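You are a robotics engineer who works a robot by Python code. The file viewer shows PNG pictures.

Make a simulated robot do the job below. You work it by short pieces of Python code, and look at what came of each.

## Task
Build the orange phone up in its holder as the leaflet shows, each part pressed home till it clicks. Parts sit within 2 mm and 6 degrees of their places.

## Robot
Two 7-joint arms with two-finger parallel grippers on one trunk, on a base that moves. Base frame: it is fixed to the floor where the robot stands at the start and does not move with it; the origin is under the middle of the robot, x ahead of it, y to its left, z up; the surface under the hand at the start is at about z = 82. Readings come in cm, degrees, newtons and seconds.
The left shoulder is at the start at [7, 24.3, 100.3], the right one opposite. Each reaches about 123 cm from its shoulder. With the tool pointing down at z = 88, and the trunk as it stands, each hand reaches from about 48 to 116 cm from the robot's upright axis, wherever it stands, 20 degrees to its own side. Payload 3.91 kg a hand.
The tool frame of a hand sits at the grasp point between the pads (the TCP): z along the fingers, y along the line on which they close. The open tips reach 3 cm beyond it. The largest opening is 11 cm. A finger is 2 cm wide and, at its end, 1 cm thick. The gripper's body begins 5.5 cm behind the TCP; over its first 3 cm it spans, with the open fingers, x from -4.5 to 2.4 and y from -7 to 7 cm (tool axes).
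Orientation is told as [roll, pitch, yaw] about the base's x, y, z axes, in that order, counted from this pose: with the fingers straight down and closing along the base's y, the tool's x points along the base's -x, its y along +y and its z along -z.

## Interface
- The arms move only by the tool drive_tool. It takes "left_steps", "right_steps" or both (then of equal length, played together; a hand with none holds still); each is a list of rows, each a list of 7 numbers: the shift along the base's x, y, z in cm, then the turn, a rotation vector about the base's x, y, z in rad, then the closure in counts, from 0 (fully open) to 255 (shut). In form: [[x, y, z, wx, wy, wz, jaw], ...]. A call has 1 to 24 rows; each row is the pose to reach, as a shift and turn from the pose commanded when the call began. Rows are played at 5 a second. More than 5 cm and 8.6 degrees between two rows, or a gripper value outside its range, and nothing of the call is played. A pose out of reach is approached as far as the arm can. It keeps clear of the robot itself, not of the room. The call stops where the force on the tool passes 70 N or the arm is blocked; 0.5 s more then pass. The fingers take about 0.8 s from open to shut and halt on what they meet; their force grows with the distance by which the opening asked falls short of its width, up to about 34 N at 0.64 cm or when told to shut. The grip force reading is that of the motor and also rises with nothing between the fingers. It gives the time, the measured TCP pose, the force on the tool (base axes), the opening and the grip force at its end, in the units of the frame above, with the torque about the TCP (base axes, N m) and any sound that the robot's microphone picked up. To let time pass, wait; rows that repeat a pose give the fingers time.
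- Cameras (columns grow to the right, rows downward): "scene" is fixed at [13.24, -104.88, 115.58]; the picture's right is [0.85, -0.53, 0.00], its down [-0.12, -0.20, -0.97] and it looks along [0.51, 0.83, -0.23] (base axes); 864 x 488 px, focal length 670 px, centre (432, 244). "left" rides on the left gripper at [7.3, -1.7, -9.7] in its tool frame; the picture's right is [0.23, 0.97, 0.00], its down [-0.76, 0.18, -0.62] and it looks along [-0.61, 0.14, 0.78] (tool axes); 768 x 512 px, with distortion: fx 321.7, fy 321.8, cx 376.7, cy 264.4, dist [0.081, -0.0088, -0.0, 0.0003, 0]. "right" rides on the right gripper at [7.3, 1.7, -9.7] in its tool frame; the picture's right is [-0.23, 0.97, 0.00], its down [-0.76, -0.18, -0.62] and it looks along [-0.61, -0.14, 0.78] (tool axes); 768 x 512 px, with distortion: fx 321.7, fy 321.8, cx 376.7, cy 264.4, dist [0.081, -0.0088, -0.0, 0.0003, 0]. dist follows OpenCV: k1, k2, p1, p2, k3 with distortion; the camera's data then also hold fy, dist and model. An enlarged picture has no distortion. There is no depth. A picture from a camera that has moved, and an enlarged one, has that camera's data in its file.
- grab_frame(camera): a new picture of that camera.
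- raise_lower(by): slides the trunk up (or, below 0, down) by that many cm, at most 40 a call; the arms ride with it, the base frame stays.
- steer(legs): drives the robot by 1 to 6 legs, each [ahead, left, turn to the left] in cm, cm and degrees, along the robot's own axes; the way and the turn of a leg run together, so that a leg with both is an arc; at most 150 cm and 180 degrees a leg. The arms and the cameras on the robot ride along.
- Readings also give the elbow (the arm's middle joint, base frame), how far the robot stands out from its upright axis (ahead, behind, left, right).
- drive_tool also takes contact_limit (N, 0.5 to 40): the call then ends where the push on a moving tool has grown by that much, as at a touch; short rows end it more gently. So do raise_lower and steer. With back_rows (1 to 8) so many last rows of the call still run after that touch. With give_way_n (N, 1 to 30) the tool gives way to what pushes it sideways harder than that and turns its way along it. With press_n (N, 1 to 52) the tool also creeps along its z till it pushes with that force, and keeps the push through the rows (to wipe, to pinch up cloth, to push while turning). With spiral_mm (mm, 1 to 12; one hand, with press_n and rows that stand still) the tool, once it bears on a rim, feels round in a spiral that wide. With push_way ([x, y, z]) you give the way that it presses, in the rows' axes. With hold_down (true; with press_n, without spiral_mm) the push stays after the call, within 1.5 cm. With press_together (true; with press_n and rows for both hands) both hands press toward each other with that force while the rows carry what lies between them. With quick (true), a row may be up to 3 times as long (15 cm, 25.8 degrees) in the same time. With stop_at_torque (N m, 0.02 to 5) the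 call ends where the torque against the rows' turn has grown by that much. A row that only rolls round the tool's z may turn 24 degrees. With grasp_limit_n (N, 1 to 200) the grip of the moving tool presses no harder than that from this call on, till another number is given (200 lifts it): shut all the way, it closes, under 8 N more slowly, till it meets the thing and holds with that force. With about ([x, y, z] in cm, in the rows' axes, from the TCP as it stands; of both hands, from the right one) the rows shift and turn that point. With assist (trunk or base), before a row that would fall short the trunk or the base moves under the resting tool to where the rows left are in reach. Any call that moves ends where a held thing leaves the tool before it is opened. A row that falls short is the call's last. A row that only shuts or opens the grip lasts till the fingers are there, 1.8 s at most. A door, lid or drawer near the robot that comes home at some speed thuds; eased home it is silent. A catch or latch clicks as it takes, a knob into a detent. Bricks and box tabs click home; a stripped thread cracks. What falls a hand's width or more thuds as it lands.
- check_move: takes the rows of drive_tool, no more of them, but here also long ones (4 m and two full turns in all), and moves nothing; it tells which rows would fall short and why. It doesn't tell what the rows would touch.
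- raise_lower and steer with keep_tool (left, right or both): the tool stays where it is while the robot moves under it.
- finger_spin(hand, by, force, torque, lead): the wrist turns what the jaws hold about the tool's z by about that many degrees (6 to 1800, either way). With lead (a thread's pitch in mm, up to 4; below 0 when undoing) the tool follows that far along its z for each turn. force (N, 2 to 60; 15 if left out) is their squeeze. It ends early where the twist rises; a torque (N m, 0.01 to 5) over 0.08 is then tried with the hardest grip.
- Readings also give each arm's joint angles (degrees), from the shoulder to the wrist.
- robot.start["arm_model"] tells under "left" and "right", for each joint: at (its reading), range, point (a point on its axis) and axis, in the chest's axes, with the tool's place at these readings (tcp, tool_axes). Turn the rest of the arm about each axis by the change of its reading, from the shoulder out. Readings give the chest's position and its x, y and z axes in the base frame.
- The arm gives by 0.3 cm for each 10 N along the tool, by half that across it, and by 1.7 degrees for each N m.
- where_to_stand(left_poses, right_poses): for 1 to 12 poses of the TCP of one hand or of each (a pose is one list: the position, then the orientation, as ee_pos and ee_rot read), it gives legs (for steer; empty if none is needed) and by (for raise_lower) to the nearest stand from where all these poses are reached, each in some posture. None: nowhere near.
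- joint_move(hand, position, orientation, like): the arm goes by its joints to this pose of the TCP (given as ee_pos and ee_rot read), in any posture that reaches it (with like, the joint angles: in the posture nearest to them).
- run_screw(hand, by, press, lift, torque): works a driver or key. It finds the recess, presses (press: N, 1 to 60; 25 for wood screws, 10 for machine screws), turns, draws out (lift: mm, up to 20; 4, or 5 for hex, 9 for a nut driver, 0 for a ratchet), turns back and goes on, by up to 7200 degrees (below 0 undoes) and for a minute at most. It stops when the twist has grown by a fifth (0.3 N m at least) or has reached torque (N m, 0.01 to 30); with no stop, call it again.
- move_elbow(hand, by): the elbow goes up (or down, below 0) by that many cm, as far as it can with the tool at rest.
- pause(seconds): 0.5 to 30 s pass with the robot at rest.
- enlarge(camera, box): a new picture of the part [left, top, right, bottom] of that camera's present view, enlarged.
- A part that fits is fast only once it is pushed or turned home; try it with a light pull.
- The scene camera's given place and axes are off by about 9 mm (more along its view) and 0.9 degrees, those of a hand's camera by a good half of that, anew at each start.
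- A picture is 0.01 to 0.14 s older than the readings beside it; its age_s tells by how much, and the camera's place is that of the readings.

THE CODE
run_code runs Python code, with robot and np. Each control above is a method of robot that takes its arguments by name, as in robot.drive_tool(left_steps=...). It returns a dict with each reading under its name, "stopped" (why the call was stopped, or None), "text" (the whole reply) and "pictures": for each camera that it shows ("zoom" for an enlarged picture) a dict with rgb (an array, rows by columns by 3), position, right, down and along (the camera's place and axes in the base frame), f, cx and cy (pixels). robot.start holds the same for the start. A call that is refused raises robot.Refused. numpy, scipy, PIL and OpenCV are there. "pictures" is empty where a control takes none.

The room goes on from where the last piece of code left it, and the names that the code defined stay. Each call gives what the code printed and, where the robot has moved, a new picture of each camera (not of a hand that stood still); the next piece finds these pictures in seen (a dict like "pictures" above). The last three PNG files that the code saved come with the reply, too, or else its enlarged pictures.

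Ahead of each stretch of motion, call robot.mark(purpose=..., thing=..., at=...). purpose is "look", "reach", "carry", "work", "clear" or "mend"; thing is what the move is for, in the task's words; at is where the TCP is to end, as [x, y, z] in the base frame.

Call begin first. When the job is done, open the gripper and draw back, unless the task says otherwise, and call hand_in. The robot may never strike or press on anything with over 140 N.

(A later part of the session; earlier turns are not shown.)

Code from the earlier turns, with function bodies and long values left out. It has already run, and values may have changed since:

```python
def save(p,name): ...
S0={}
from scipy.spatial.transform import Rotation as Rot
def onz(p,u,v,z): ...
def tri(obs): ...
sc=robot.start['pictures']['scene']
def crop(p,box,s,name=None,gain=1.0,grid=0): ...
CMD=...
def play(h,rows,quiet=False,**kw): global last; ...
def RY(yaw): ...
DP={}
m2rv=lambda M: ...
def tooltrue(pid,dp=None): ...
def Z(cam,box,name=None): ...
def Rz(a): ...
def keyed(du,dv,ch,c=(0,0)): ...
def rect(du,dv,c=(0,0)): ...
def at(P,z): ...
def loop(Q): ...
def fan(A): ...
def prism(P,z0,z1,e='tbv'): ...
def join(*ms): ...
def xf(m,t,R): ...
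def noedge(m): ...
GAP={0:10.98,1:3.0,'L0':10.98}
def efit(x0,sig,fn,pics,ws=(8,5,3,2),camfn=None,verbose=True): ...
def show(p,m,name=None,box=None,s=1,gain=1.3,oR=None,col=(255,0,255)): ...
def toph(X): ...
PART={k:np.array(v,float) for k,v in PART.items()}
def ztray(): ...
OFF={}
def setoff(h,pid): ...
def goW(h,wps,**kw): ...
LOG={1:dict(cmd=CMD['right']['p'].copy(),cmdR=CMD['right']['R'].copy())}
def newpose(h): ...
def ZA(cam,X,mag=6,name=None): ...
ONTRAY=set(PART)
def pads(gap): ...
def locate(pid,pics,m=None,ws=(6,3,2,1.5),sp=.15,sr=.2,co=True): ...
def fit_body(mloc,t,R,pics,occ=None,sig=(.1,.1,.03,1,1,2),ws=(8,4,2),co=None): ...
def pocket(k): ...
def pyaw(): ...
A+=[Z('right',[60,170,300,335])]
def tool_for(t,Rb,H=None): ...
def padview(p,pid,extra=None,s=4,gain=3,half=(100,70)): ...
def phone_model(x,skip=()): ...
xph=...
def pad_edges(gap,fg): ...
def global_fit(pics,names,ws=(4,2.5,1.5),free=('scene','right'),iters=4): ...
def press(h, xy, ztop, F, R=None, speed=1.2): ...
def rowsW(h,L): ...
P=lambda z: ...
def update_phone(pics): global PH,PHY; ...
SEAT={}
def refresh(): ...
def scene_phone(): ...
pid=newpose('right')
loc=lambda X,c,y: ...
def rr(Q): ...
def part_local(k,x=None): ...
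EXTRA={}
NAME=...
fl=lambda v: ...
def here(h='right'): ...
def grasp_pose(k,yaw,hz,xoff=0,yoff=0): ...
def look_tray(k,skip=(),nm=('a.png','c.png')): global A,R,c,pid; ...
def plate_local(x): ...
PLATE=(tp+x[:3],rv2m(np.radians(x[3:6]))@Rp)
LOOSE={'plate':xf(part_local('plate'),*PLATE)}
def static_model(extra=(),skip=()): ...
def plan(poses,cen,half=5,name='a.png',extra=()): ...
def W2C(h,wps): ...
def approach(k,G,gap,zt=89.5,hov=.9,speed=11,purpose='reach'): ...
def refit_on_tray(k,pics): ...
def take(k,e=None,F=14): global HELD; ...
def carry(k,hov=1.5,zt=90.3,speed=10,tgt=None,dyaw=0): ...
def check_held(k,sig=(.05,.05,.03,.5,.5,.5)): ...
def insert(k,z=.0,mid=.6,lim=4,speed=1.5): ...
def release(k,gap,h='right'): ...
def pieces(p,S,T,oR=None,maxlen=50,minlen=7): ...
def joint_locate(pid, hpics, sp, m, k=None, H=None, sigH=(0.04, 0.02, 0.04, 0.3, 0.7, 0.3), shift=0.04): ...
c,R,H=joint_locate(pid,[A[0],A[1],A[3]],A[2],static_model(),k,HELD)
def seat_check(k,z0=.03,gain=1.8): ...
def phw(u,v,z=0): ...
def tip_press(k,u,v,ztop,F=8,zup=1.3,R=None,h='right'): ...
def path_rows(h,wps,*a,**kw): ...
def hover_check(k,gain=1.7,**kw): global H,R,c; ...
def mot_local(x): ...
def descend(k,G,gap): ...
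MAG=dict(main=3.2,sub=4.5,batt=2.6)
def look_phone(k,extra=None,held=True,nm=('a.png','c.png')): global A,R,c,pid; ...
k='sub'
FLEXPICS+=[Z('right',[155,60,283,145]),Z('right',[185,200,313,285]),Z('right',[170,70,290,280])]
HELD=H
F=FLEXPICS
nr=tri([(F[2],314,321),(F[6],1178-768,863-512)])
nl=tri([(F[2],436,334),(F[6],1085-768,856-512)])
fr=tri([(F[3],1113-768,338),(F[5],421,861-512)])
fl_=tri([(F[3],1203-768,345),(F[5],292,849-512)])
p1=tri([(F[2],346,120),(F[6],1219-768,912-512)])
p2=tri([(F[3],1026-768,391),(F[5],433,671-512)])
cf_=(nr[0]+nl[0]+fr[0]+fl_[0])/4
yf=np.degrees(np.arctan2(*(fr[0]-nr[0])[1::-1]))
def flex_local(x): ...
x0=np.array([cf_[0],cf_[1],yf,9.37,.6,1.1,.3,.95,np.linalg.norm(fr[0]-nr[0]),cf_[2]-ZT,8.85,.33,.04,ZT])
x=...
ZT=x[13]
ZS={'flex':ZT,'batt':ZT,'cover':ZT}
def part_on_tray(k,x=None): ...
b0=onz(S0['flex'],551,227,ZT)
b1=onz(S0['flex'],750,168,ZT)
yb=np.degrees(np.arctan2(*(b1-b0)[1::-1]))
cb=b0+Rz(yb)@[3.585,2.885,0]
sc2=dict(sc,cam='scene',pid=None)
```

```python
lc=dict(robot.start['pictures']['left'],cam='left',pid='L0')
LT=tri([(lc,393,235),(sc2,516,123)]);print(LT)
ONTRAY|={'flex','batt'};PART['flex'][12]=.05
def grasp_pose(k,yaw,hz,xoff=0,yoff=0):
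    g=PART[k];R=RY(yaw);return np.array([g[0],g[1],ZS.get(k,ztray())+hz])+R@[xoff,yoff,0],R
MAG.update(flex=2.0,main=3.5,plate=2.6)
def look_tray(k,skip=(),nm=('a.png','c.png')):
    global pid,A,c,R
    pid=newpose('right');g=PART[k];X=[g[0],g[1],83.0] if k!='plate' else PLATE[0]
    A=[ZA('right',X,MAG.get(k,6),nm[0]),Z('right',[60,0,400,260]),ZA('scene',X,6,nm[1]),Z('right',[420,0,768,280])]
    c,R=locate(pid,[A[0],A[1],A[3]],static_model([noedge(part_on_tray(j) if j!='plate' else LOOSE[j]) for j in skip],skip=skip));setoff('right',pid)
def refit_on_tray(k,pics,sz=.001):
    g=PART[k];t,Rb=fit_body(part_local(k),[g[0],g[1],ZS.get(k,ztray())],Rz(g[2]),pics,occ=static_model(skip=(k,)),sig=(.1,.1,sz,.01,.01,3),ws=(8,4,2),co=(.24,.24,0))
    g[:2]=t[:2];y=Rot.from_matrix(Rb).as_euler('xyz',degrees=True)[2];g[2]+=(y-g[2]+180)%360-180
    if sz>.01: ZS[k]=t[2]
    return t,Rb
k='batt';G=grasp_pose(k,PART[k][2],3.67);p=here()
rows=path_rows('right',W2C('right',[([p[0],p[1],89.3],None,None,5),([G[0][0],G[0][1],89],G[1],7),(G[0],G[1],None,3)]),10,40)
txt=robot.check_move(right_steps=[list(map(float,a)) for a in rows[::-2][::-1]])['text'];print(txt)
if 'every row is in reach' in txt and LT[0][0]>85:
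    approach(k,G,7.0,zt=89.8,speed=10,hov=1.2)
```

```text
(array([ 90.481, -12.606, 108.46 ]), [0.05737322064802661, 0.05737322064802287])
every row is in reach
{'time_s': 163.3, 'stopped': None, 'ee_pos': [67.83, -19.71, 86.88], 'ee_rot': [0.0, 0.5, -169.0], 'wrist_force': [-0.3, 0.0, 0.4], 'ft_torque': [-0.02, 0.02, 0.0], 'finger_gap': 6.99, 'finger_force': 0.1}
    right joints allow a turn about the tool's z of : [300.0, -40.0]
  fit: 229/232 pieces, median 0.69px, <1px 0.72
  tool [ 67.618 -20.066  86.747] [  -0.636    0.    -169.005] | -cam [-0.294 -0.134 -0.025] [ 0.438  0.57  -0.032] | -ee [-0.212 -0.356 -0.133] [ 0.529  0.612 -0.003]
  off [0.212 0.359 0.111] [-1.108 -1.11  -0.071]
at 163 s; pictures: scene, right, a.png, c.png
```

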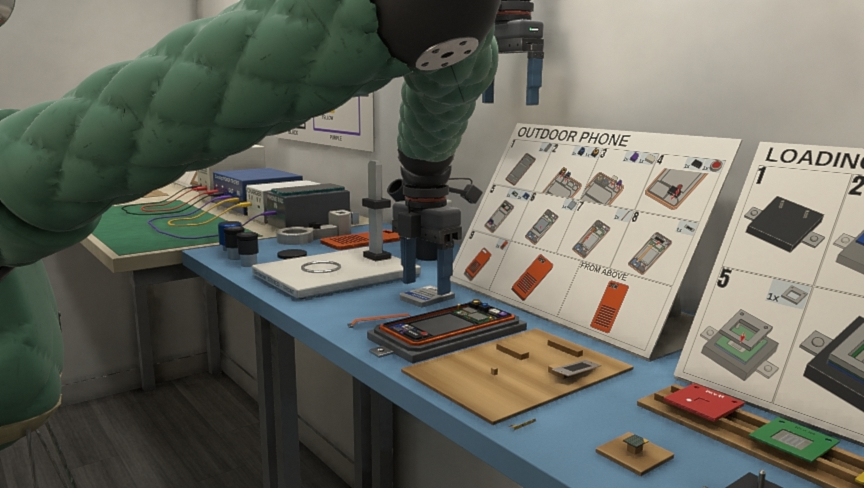

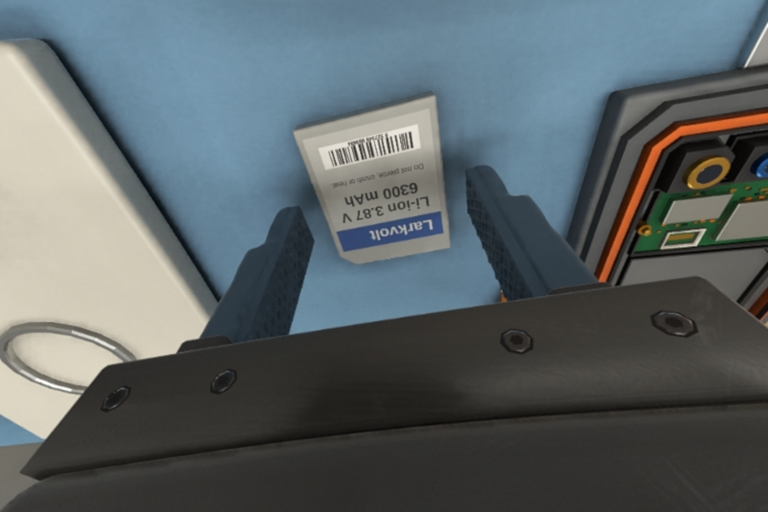

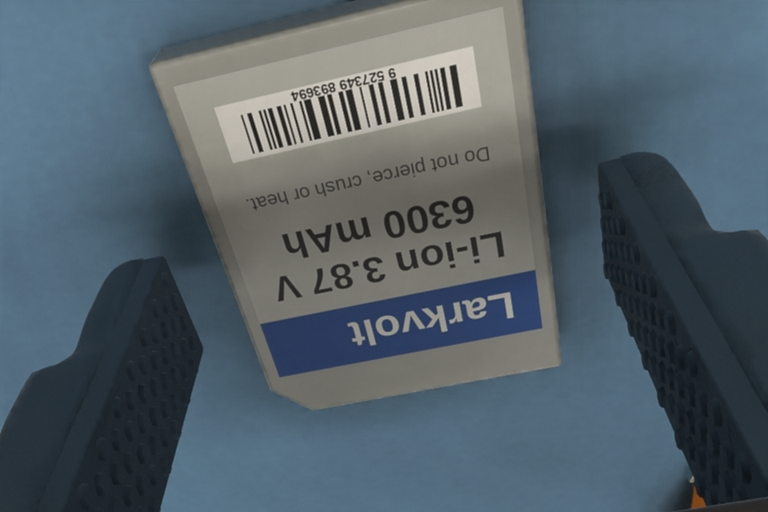

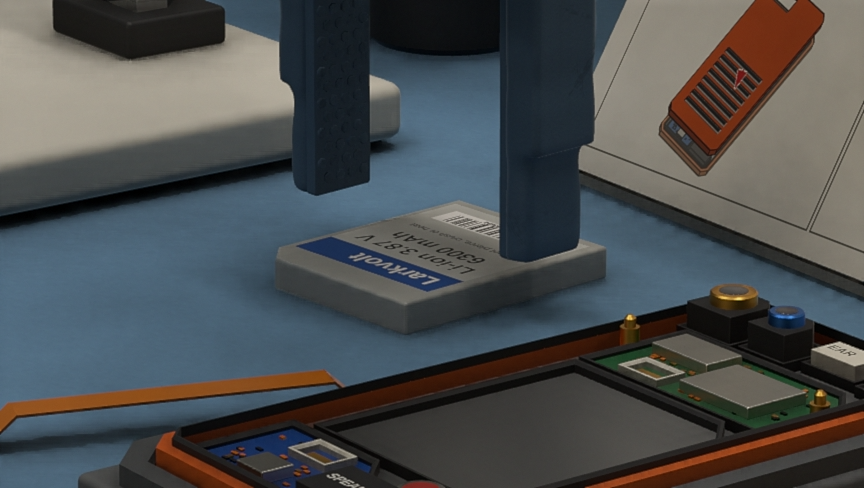

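```python
A+=[Z('right',[580,90,768,290]),Z('right',[280,85,470,275]),Z('right',[320,190,460,283])]
DP[pid]=np.zeros(6);m=static_model([noedge(part_on_tray(k))],skip=(k,))
locate(pid,[A[3],A[4]],m);c,R,_=joint_locate(pid,[A[3],A[4]],A[2],m);setoff('right',pid)
t,Rb=refit_on_tray(k,[A[0],A[2],A[5],A[6],S0['flex']],sz=.1)
bl=np.array([(onz(A[0],u,v,t[2]+.9)-t)@Rb for u,v in[(261,324),(535,270),(543,328),(279,376)]]);print(bl)
bc=np.array([(onz(A[0],u,v,t[2]+.9)-t)@Rb for u,v in[(215,108),(471,46),(482,106),(232,162)]]);print(bc)
def batt_local(x):
    m=prism(keyed(*x[3:6]),0,x[6]);return np.concatenate([m[0],loop(at(rect(x[9],x[10],x[7:9]),x[15])),loop(at(rect(x[13],x[14],x[11:13]),x[15]))]),m[1]
EXTRA['batt']=batt_local
PART[k]=np.r_[PART[k][:7],rr(bl[:,:2]),rr(bc[:,:2]),.91]
PART[k],sd=efit(PART[k],[.03,.03,.5]+[.02]*13,lambda x:part_on_tray(k,x),[A[0],A[2],A[5],A[6],S0['flex']],ws=(3,2,1.5));print(PART[k])
m=static_model();show(A[5],m,'a.png',s=1.4);save(padview(A[2],pid,m,s=2.5,gain=1.4,half=(190,120)),'c.png')
```

```text
fit: 329/334 pieces, median 0.32px, <1px 0.83
  tool [ 67.637 -19.948  86.729] [   0.019    0.429 -168.953] | -cam [-0.275 -0.016 -0.044] [-0.123  0.024  0.017] | -ee [-0.193 -0.238 -0.151] [-0.032  0.066  0.047]
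  fit: 606/612 pieces, median 0.25px, <1px 0.87
  joint: tool [ 67.643 -19.944  86.746] [  -0.034    0.43  -168.97 ] d [0.006 0.004 0.017] shift [0.003 0.009]
  off [0.186 0.237 0.113] [-0.599 -0.574 -0.104]
  fit: 155/155 pieces, median 0.30px, <1px 0.79
  body [ 67.773 -19.834  81.923] [   0.001    0.003 -168.968] sd [0.002 0.001 0.003 0.01  0.01  0.043]
[[ 1.355 -2.591  0.9  ]
 [ 1.358  2.587  0.9  ]
 [ 2.632  2.601  0.9  ]
 [ 2.597 -2.61   0.9  ]]
[[-2.703 -2.079  0.9  ]
 [-2.717  2.05   0.9  ]
 [-1.776  2.082  0.9  ]
 [-1.791 -2.102  0.9  ]]
  fit: 278/278 pieces, median 0.10px, <1px 0.91
[ 67.771 -19.837 191.008   7.143   5.762   0.69    0.911   1.955  -0.006   1.274   5.18   -2.258  -0.006   0.94    4.154   0.955]
at 163 s; pictures: a.png, c.png
```

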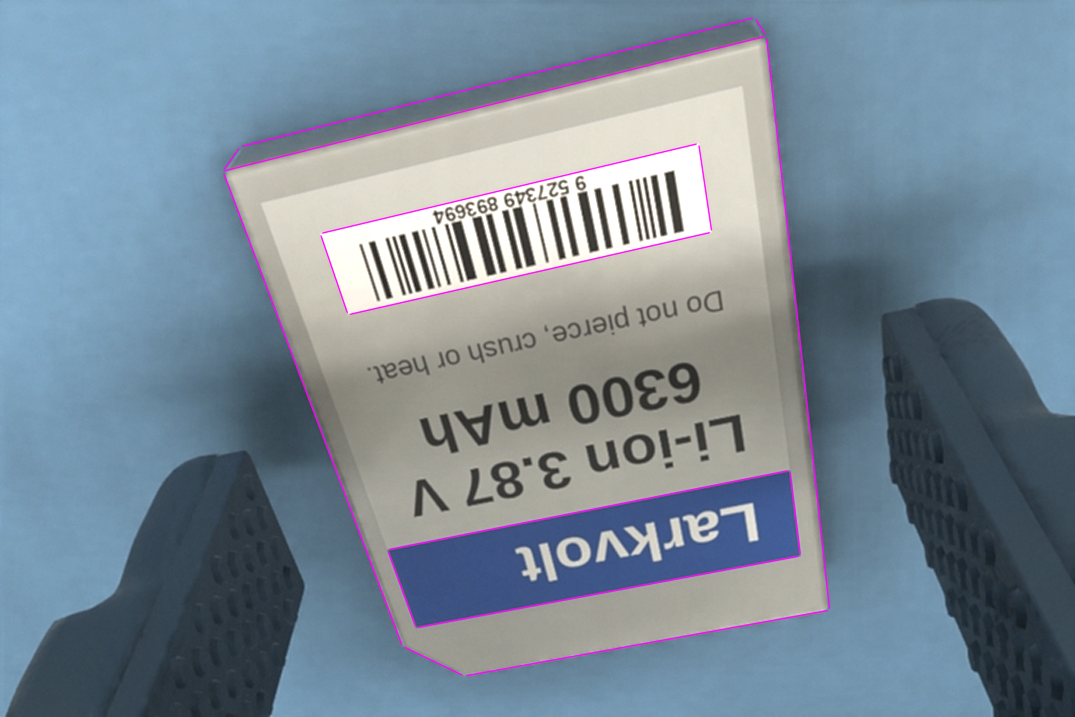

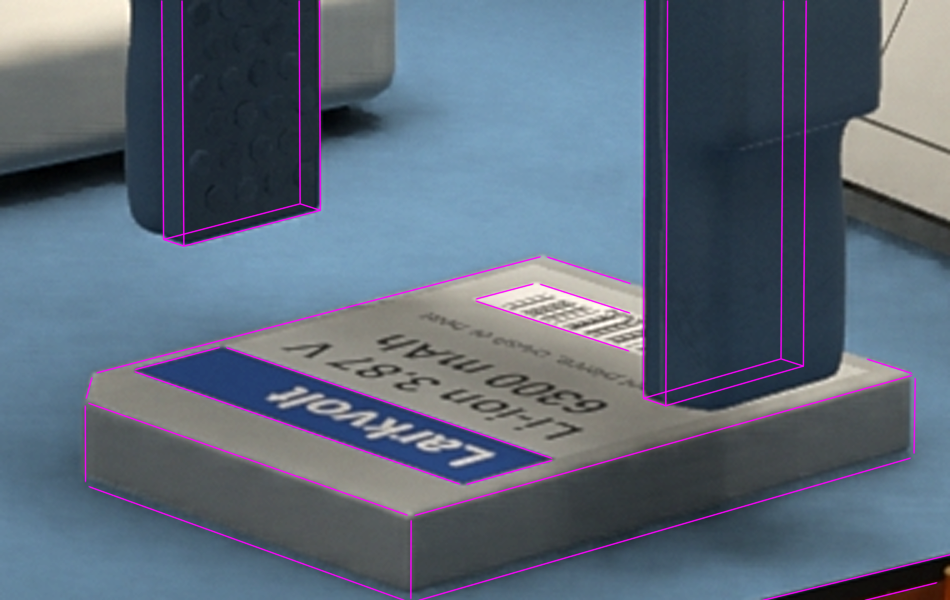

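```python
dz=81.965-ZS['batt'];ZS['batt']+=dz;PART[k][6]-=dz;PART[k][15]-=dz
G=grasp_pose(k,PART[k][2],3.675)
e=descend(k,G,7.0)
if np.abs(e).max()<.15: take(k,None if abs(e[2])<.03 else e*[1,1,.7],F=16)
```

```text
{'time_s': 164.9, 'stopped': None, 'ee_pos': [67.87, -19.78, 85.84], 'ee_rot': [-0.2, 0.1, -169.0], 'wrist_force': [0.3, 0.3, 0.5], 'ft_torque': [-0.02, 0.0, 0.0], 'finger_gap': 6.99, 'finger_force': 0.1}
    left_mean force : [-0.2, -0.49, 0.21]
    right_mean force : [0.11, 0.03, -0.07]
    right joints allow a turn about the tool's z of : [300.0, -40.0]
  fit: 250/252 pieces, median 0.16px, <1px 0.86
  tool [ 67.724 -19.809  85.712] [  -0.121    0.045 -168.964] | -cam [-0.112 -0.177 -0.02 ] [-0.016  0.045 -0.011] | -ee [-0.146 -0.029 -0.128] [-0.088  0.039  0.036]
  off [0.233 0.209 0.041] [-0.726 -0.553 -0.133]
  err [ 0.046 -0.029 -0.072]
{'time_s': 166.6, 'stopped': None, 'ee_pos': [67.88, -19.83, 85.79], 'ee_rot': [0.2, 0.4, -169.0], 'wrist_force': [-0.8, 0.3, 2.5], 'ft_torque': [-0.06, -0.02, 0.02], 'finger_gap': 5.76, 'finger_force': 13.5}
    left_mean force : [-0.03, -0.26, -0.07]
    right_mean force : [0.03, 0.28, 0.45]
    right joints allow a turn about the tool's z of : [300.0, -40.0]
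  fit: 107/108 pieces, median 0.35px, <1px 0.81
  tool [ 67.749 -19.843  85.69 ] [   0.065    0.153 -168.998] | -cam [-0.24  -0.058 -0.015] [-0.078  0.033 -0.013] | -ee [-0.131 -0.013 -0.1  ] [0.086 0.268 0.003]
  off [0.254 0.214 0.012] [-0.564 -0.411 -0.099]
  fit: 99/100 pieces, median 0.37px, <1px 0.89
  body [ 67.788 -19.84   81.965] [  -0.      -0.003 -169.106] sd [0.002 0.003 0.001 0.01  0.01  0.057]
  held [0.029 0.    3.725]
at 167 s; pictures: scene, right, c.png, a.png
```

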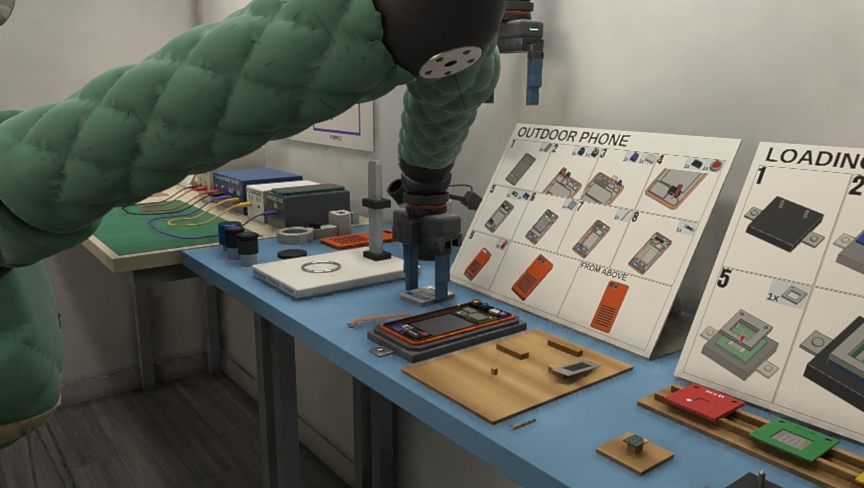

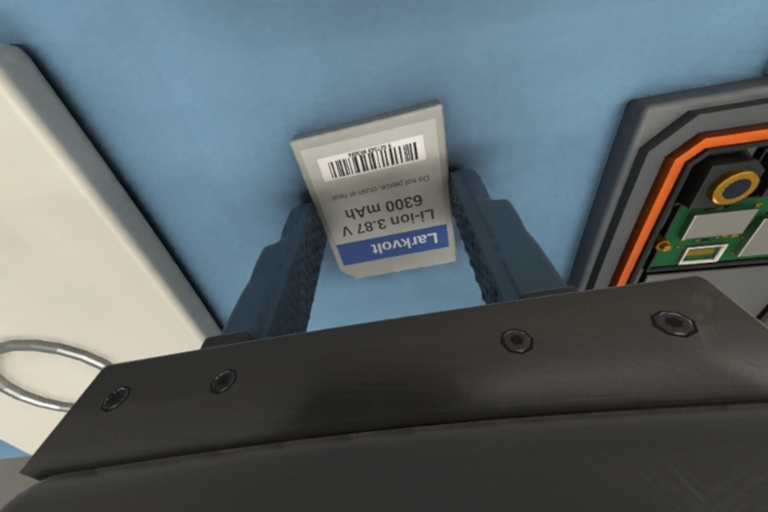

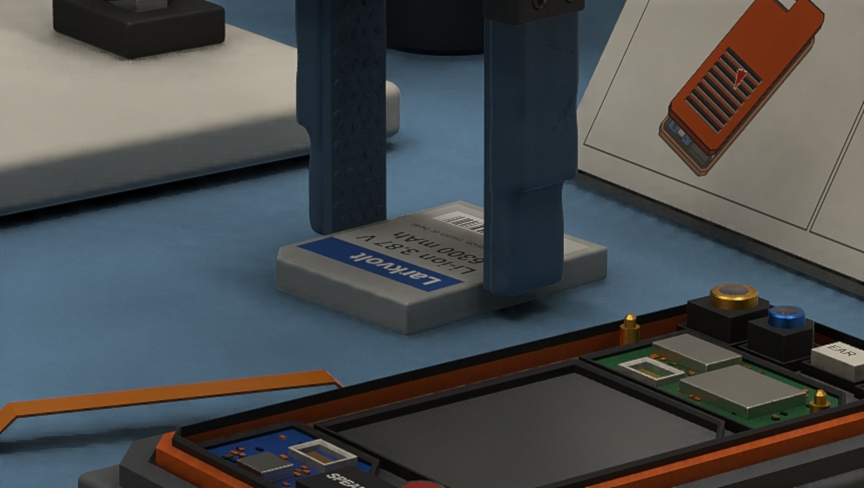

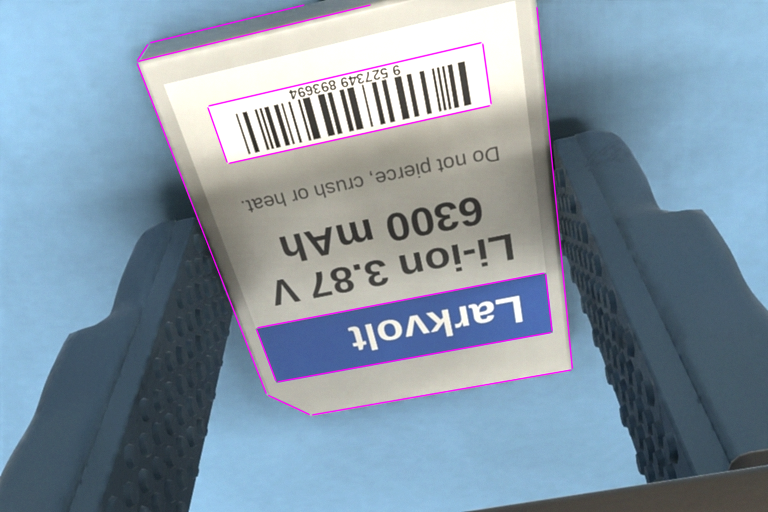

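```python
def inhand(k,H,pics):
    c,R=tooltrue(pid);t,Rb=fit_body(part_local(k),c+R@H[0],R@H[1],pics,sig=(.1,.1,.1,2,2,1),ws=(5,3,2));print('   ->',R.T@(t-c));return R.T@(t-c),R.T@Rb
H0=inhand(k,HELD,[A[0]])
ct,Rt=tool_for(pocket(k),Rz(pyaw()));p=here()
robot.mark(purpose='carry',thing=NAME[k],at=fl(ct))
r=goW('right',[([p[0],p[1],88.3],None,None,4)])
pid=newpose('right');c,R=tooltrue(pid);B=ZA('right',c+R@[0,0,3],2.6);H1=inhand(k,H0,[B])
if abs(H1[0][2]-H0[0][2])<.03 and not r['stopped']:
    mid=(p+ct)/2
    r=goW('right',[([p[0],p[1],89.6],RY(185),None,5),([mid[0],mid[1],90.3],RY(95),None),([ct[0],ct[1],90.2],Rt,None),(ct+[0,0,1.5],Rt,None,3)],speed=10,wspeed=40,hold=2)
    hover_check(k,sigH=(.05,.04,.05,1,2,.7))
```

```text
fit: 65/65 pieces, median 0.07px, <1px 0.94
  body [ 67.793 -19.84   81.984] [  -0.107   -0.183 -169.083] sd [0.006 0.003 0.01  0.163 0.113 0.063]
   -> [0.034 0.002 3.706]
{'time_s': 168.3, 'stopped': None, 'ee_pos': [67.97, -19.71, 88.34], 'ee_rot': [0.1, 0.4, -169.0], 'wrist_force': [-0.1, 0.1, -0.5], 'ft_torque': [-0.01, 0.03, 0.03], 'finger_gap': 5.76, 'finger_force': 13.4}
    right joints allow a turn about the tool's z of : [310.0, -40.0]
  fit: 68/68 pieces, median 0.18px, <1px 1.00
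  body [ 68.009 -19.876  84.548] [  -0.056   -0.297 -169.076] sd [0.005 0.003 0.009 0.172 0.11  0.066]
   -> [0.025 0.006 3.722]
{'time_s': 174.9, 'stopped': None, 'ee_pos': [61.47, -34.68, 88.87], 'ee_rot': [-1.2, -0.3, 5.6], 'wrist_force': [0.1, 0.5, -1.3], 'ft_torque': [0.0, 0.01, -0.02], 'finger_gap': 5.76, 'finger_force': 13.1}
    left_mean force : [0.05, 0.19, 0.02]
    right_mean force : [-0.11, -0.01, -0.85]
    right joints allow a turn about the tool's z of : [140.0, -220.0]
  fit: 558/559 pieces, median 0.22px, <1px 0.92
  tool [ 61.295 -34.786  88.766] [-0.997 -0.422  5.739] | -cam [-0.216  0.009 -0.12 ] [0.205 0.05  0.032] | -ee [-0.175 -0.106 -0.104] [ 0.214 -0.101  0.14 ]
  off [0.12  0.146 0.049] [ 0.436  0.268 -0.209]
  part-pocket (phone axes) [ 0.178 -0.014  1.464] [-1.06  -0.581  0.11 ]
  fit: 1513/1520 pieces, median 0.27px, <1px 0.84
  joint: tool [ 61.29  -34.779  88.77 ] [-1.067 -0.459  5.741] d [-0.005  0.007  0.004] shift [0.003 0.014]
  in hand [ 0.041 -0.     3.691] [ 0.227 -0.14   0.024] sd [0.002 0.002 0.003 0.061 0.039 0.033]
  off [0.125 0.139 0.044] [ 0.502  0.311 -0.211]
[ 0.164 -0.011  1.503]
at 175 s; pictures: scene, right, a.png, c.png
```

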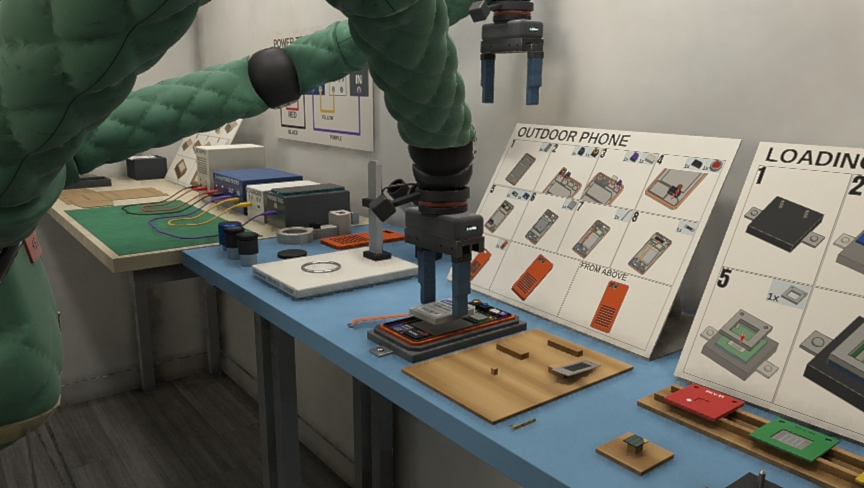

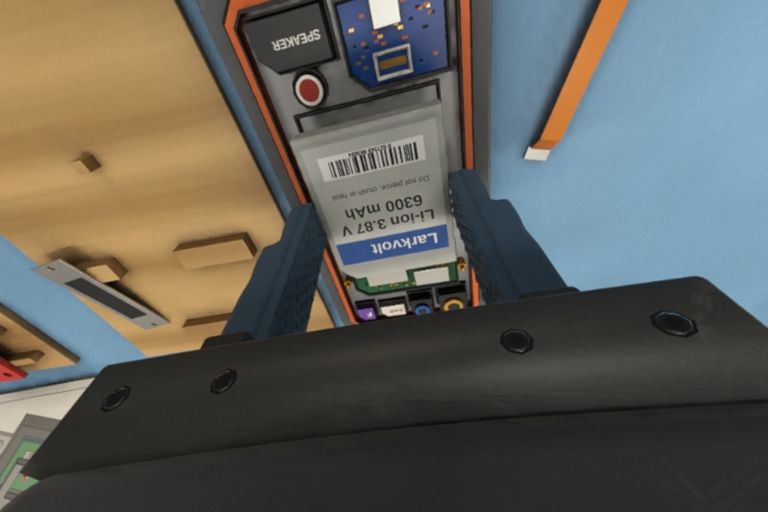

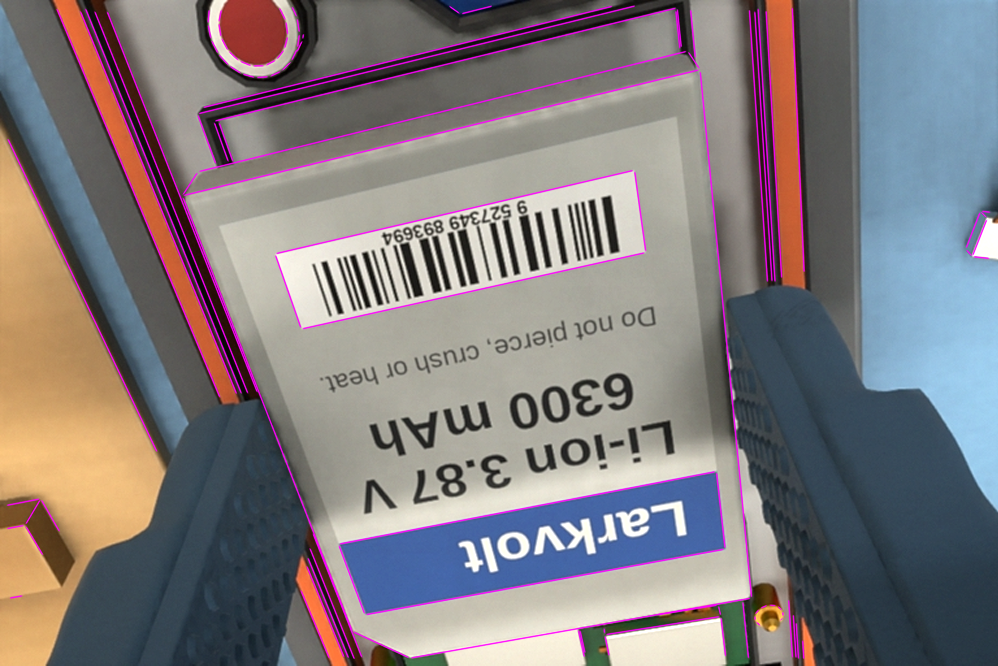

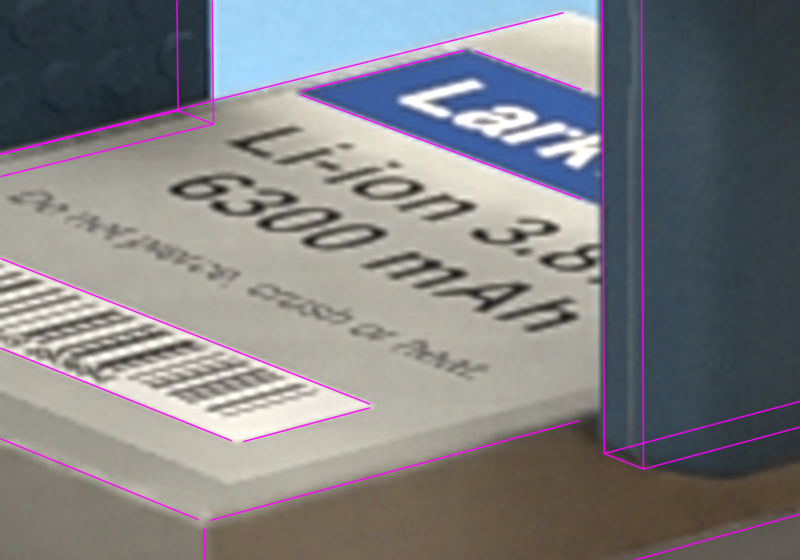

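```python
SUBPIC=Z('right',[320,0,470,100])
HELD=H
r=insert(k,z=-.1,mid=.7,lim=5)
```

```text
{'time_s': 177.1, 'stopped': None, 'ee_pos': [61.2, -34.7, 87.3], 'ee_rot': [0.1, 0.2, 5.6], 'wrist_force': [-0.1, 1.5, 2.5], 'ft_torque': [-0.03, -0.04, -0.03], 'finger_gap': 5.76, 'finger_force': 13.7}
    left_mean force : [0.08, 0.42, 0.02]
    right_mean force : [-0.5, 1.23, 2.28]
    right joints allow a turn about the tool's z of : [140.0, -220.0]
    heard : snap
  fit: 550/551 pieces, median 0.22px, <1px 0.90
  tool [ 61.165 -34.846  87.266] [-0.03   0.121  5.643] | -cam [-0.162 -0.074  0.012] [-0.146 -0.153  0.089] | -ee [-0.035 -0.146 -0.034] [-0.122 -0.091  0.043]
  off [ 0.143  0.119 -0.054] [ 0.806  0.516 -0.204]
  part-pocket (phone axes) [-0.005  0.001 -0.002] [-0.322 -0.175 -0.007]
at 177 s; pictures: scene, right, a.png, c.png
```

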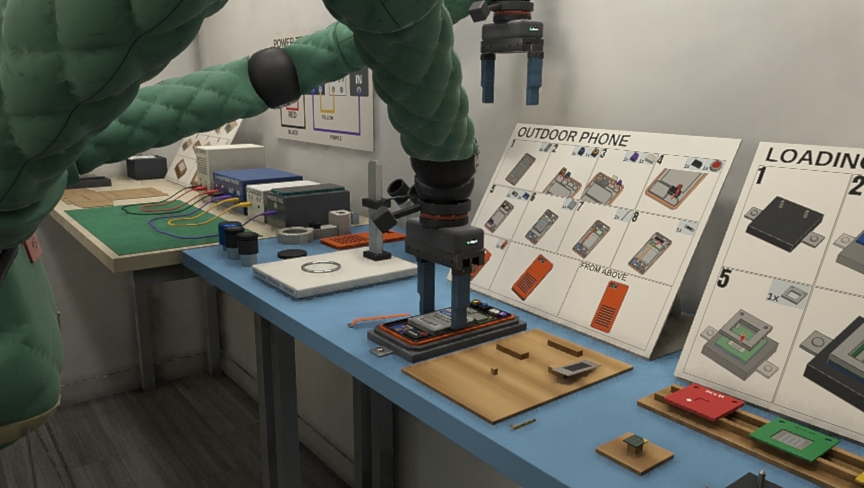

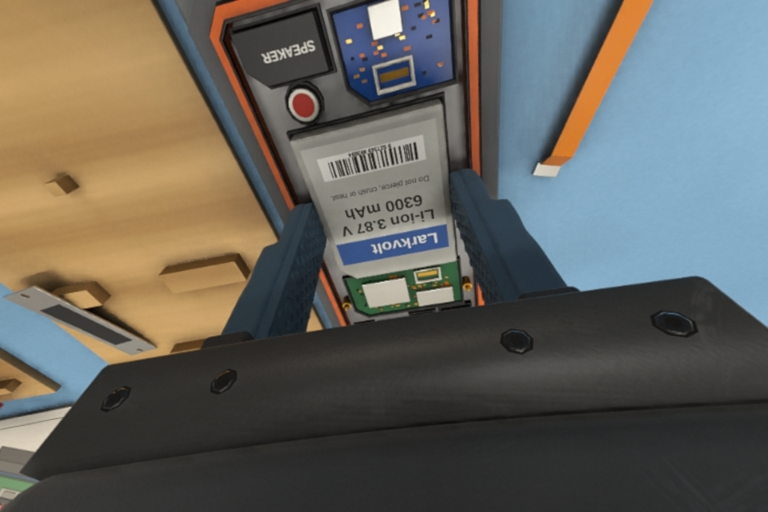

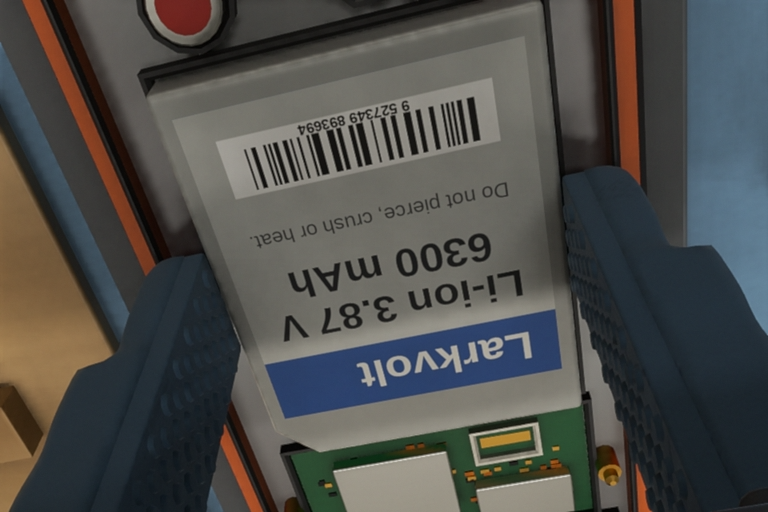

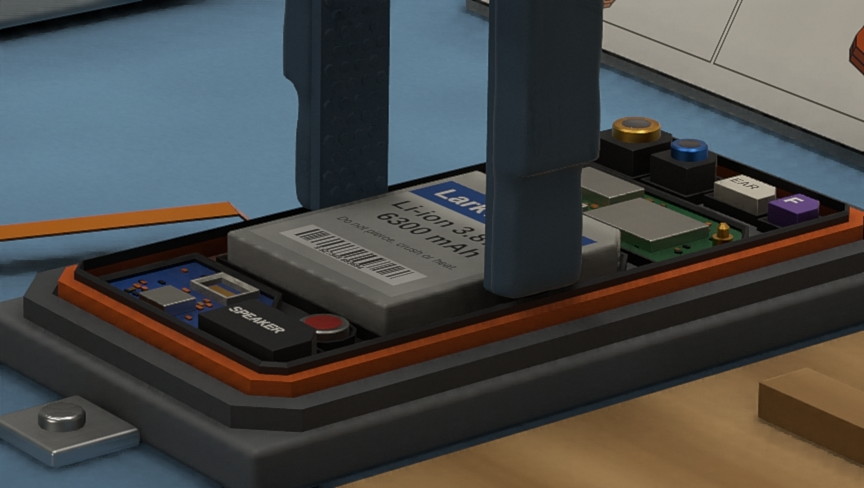

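```python
MAINPIC=Z('right',[360,230,488,315]);SUBPIC2=Z('right',[330,25,458,110])
r=release(k,6.5)
if 'heard' not in r:
    SEAT['batt']=.0;refresh()
    OFF['right']=(np.array([.13,.14,.04]),OFF['right'][1])
    k='flex';G=grasp_pose(k,PART[k][2],3.73)
    approach(k,G,1.8,zt=89.5,speed=8,hov=1.1)
```

```text
{'time_s': 177.8, 'stopped': None, 'ee_pos': [61.31, -34.73, 87.25], 'ee_rot': [0.1, 0.2, 5.6], 'wrist_force': [0.9, -0.9, 2.4], 'ft_torque': [-0.04, 0.0, 0.0], 'finger_gap': 6.45, 'finger_force': 0.2}
    right joints allow a turn about the tool's z of : [140.0, -220.0]
{'time_s': 181.1, 'stopped': None, 'ee_pos': [56.8, -26.15, 86.76], 'ee_rot': [0.1, 0.5, -13.2], 'wrist_force': [1.5, -0.4, 0.2], 'ft_torque': [-0.01, 0.0, -0.01], 'finger_gap': 1.76, 'finger_force': 0.1}
    right joints allow a turn about the tool's z of : [100.0, -250.0]
  fit: 226/229 pieces, median 0.29px, <1px 0.79
  tool [ 56.674 -26.299  86.811] [  0.028   0.76  -12.953] | -cam [-0.109 -0.046  0.04 ] [0.105 0.277 0.007] | -ee [-0.126 -0.149  0.051] [-0.011  0.27   0.248]
  off [0.146 0.211 0.028] [ 0.606 -0.218 -0.289]
at 181 s; pictures: scene, right, a.png, c.png
```

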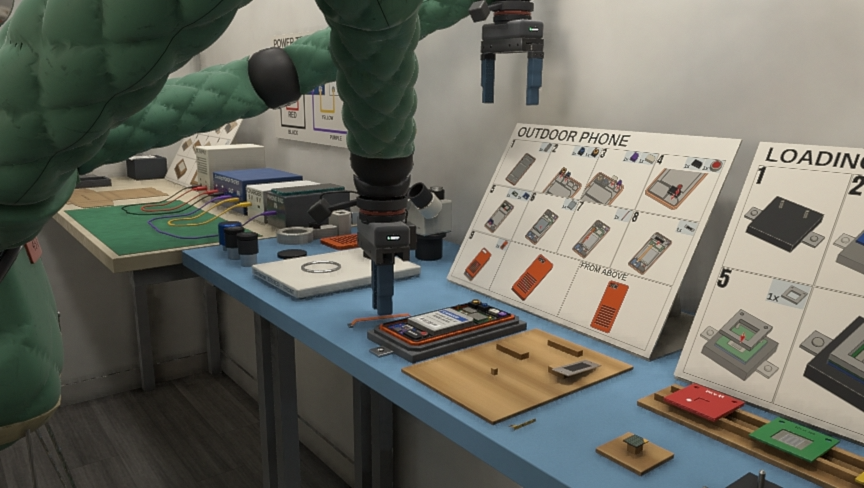

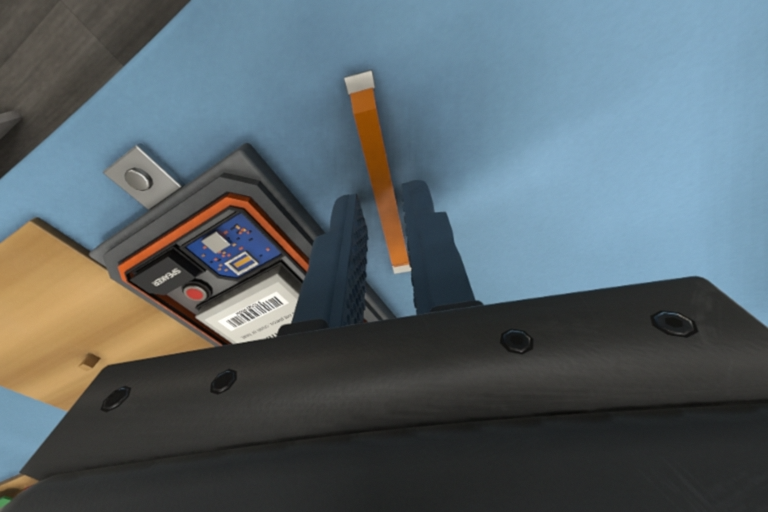

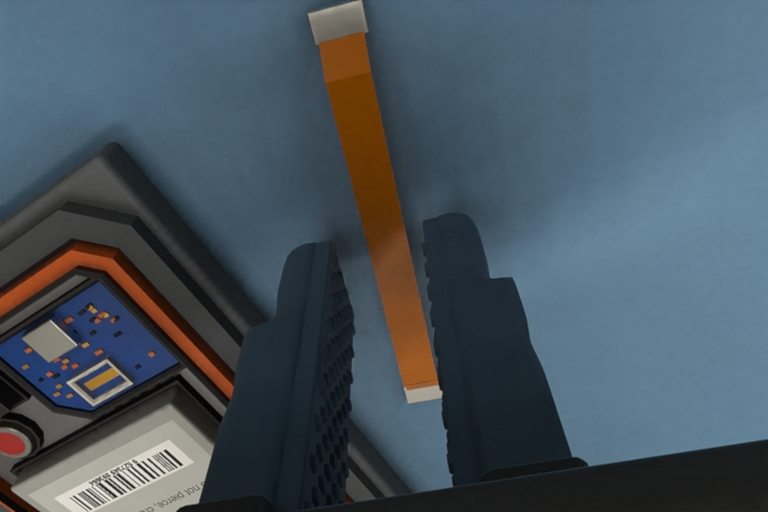

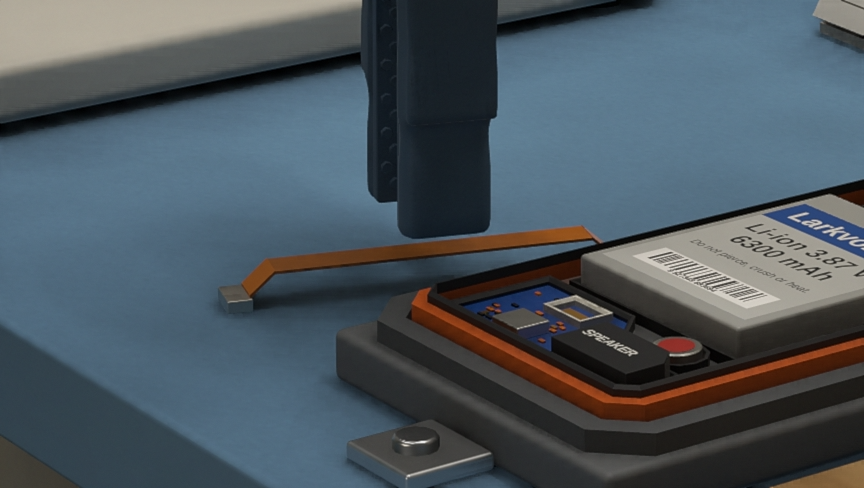

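```python
SOCK={}
for b,pp in(('sub',[SUBPIC,SUBPIC2]),('main',[MAINPIC]+[p for v in LOG.values() if v.get('h')=='right' for p in v.get('pics',[]) if p['cam']=='right' and GAP[p['pid']]<.1 and abs(tooltrue(p['pid'])[0][0]-66.63)<.1][:2])):
    print(len(pp))
    t,Rb=fit_body(part_local(b),pocket(b),Rz(pyaw()),pp,occ=static_model(skip=(b,)),sig=(.03,.03,.02,.2,.2,.5),ws=(4,2,1.5))
    SOCK[b]=toph(t+Rb@[*PART[b][12:14],PART[b][6]])-[0,0,xph[61]];print(b,(t-pocket(b))@Rz(pyaw()),SOCK[b])
def look_flex(held=False):
    global pid,A,c,R
    pid=newpose('right');g=PART['flex'];X=np.array([g[0],g[1],ZT])
    A=[ZA('right',X+Rz(g[2])@[-4,0,.5],6),Z('right',[110,170,320,345]),ZA('scene',X+[0,0,1],6),ZA('right',X+Rz(g[2])@[3,0,.5],6)]
    m=static_model([noedge(part_on_tray('flex'))],skip=('flex',)) if held else static_model()
    locate(pid,[A[0],A[1],A[3]],m);c,R,_=joint_locate(pid,[A[0],A[1],A[3]],A[2],m);setoff('right',pid)
look_flex()
r=goW('right',[(G[0],G[1],None)],speed=2,hold=2,contact_limit=4)
look_flex();e=G[0]-c;print(e)
save(padview(A[2],pid,static_model(),s=3,gain=1.4,half=(200,90)),'c.png')
```

```text
2
  fit: 165/167 pieces, median 0.45px, <1px 0.77
  body [ 55.624 -33.782  83.553] [0.279 0.67  5.693] sd [0.001 0.001 0.006 0.118 0.144 0.041]
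sub [ 0.01   0.004 -0.025] [-5.569  1.389  0.074]
3
  fit: 163/166 pieces, median 0.39px, <1px 0.73
  body [ 66.674 -34.318  83.567] [ 0.148 -0.083  5.703] sd [0.002 0.002 0.003 0.103 0.12  0.074]
main [ 0.002  0.    -0.011] [3.79  1.391 0.118]
  fit: 254/274 pieces, median 0.33px, <1px 0.74
  tool [ 56.674 -26.3    86.816] [  0.091   0.48  -13.017] | -cam [-0.109 -0.047  0.044] [ 0.103 -0.01  -0.058] | -ee [-0.126 -0.15   0.056] [-0.013 -0.017  0.183]
  fit: 457/474 pieces, median 0.33px, <1px 0.81
  joint: tool [ 56.67  -26.3    86.817] [  0.099   0.451 -13.006] d [-0.004  0.001  0.001] shift [-0.055  0.025]
  off [0.149 0.212 0.021] [ 0.607  0.099 -0.234]
{'time_s': 182.7, 'stopped': None, 'ee_pos': [56.69, -26.0, 85.61], 'ee_rot': [-0.2, 0.1, -13.1], 'wrist_force': [0.3, -0.4, -0.8], 'ft_torque': [0.02, 0.02, -0.01], 'finger_gap': 1.76, 'finger_force': 0.0}
    left_mean force : [0.38, -0.07, -0.05]
    right_mean force : [0.43, -0.36, 0.17]
    right joints allow a turn about the tool's z of : [100.0, -250.0]
  fit: 273/278 pieces, median 0.57px, <1px 0.69
  tool [ 56.748 -26.175  85.729] [ -0.212   0.447 -12.957] | -cam [-0.098  0.009 -0.082] [-0.05   0.379 -0.037] | -ee [ 0.058 -0.175  0.119] [0.066 0.341 0.143]
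  fit: 461/472 pieces, median 0.34px, <1px 0.78
  joint: tool [ 56.762 -26.18   85.719] [ -0.232   0.488 -13.007] d [ 0.014 -0.005 -0.01 ] shift [-0.049  0.023]
  off [0.077 0.165 0.001] [ 0.722 -0.428 -0.264]
[-0.072 -0.048 -0.021]
at 183 s; pictures: scene, right, c.png
```

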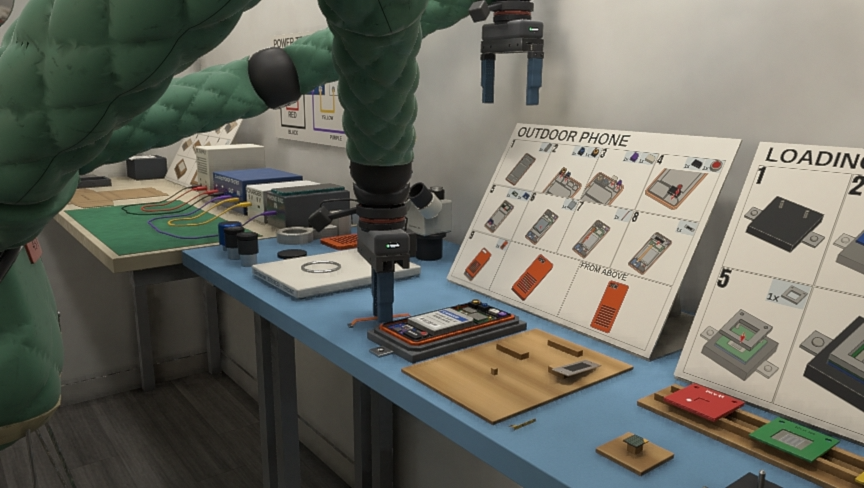

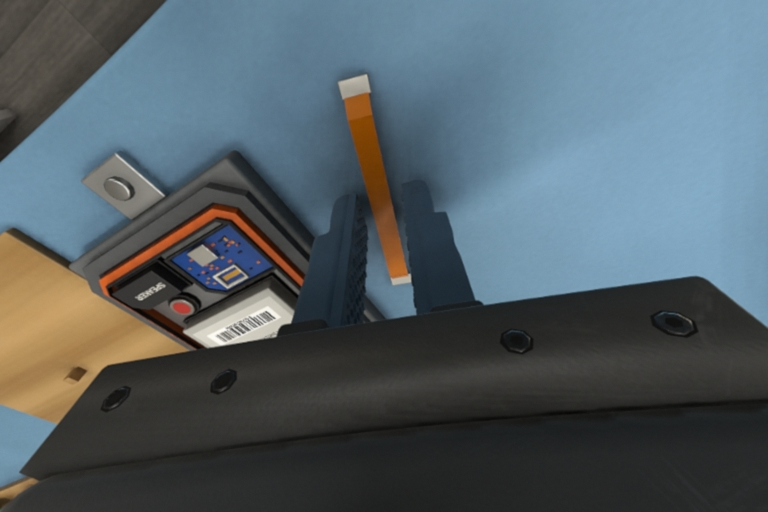

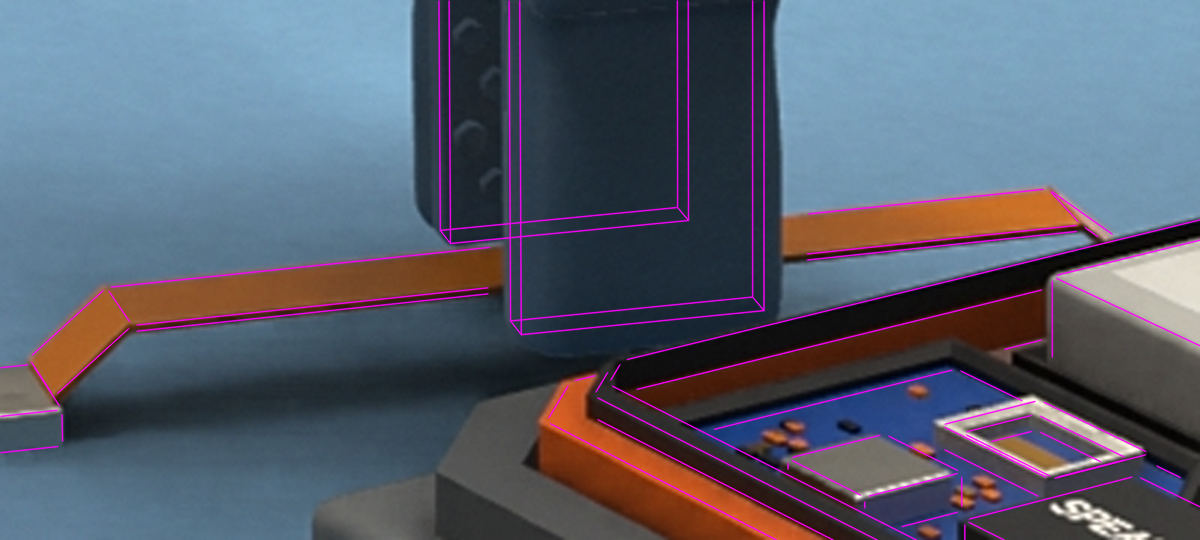

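```python
update_phone(scene_phone())
m=static_model();locate(pid,[A[0],A[1],A[3]],m);c,R,_=joint_locate(pid,[A[0],A[1],A[3]],A[2],m);setoff('right',pid)
e=G[0]-c;print(e);j=CMD['right']['jaw'];e=np.array([0,e[1],e[2]])
r=play('right',([[*e,0,0,0,j]]*2 if abs(e[2])>.03 else [])+[[*e,0,0,0,255]]*2,grasp_limit_n=10)
look_flex(True);t,Rb=refit_on_tray(k,[A[0],A[2],A[3]])
HELD=(R.T@(t-c),R.T@Rb);print(HELD[0],np.degrees(m2rv(HELD[1]@RY(0))))
save(padview(A[2],pid,static_model(),s=3,gain=1.4,half=(200,90)),'c.png');show(A[3],static_model(),'a.png')
```

```text
fit: 179/179 pieces, median 0.13px, <1px 0.99
  phone moved [-0.046  0.024  0.001] [0.004 0.003 0.038]
  fit: 273/277 pieces, median 0.43px, <1px 0.79
  tool [ 56.725 -26.18   85.707] [ -0.113   0.138 -13.038] | -cam [-0.121  0.004 -0.104] [-0.023  0.056 -0.12 ] | -ee [ 0.035 -0.18   0.097] [0.093 0.017 0.062]
  fit: 468/472 pieces, median 0.38px, <1px 0.81
  joint: tool [ 56.723 -26.18   85.708] [ -0.105   0.129 -13.035] d [-0.001  0.     0.001] shift [-0.01   0.005]
  off [0.116 0.165 0.012] [ 0.68  -0.05  -0.233]
[-0.034 -0.048 -0.01 ]
{'time_s': 184.1, 'stopped': None, 'ee_pos': [56.77, -26.17, 85.67], 'ee_rot': [-0.2, 0.0, -13.0], 'wrist_force': [0.2, 0.0, 0.4], 'ft_torque': [0.04, 0.0, 0.01], 'finger_gap': 0.78, 'finger_force': 22.5}
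    right joints allow a turn about the tool's z of : [100.0, -250.0]
  fit: 196/198 pieces, median 0.35px, <1px 0.79
  tool [ 56.672 -26.251  85.705] [ -0.021  -0.136 -12.958] | -cam [-0.151 -0.001 -0.172] [ 0.106 -0.067 -0.041] | -ee [-0.098 -0.081  0.035] [ 0.144 -0.173  0.043]
  fit: 358/359 pieces, median 0.22px, <1px 0.83
  joint: tool [ 56.663 -26.24   85.726] [  0.027  -0.088 -12.924] d [-0.009  0.011  0.021] shift [-0.005  0.004]
  off [ 0.175  0.177 -0.016] [ 0.6    0.192 -0.342]
  fit: 87/87 pieces, median 0.56px, <1px 0.82
  body [ 56.717 -26.257  81.968] [ -0.      0.001 -12.997] sd [0.001 0.001 0.001 0.01  0.01  0.02 ]
[-0.05  -0.007  3.757] [0.028 0.089 0.072]
at 184 s; pictures: scene, right, c.png, a.png
```

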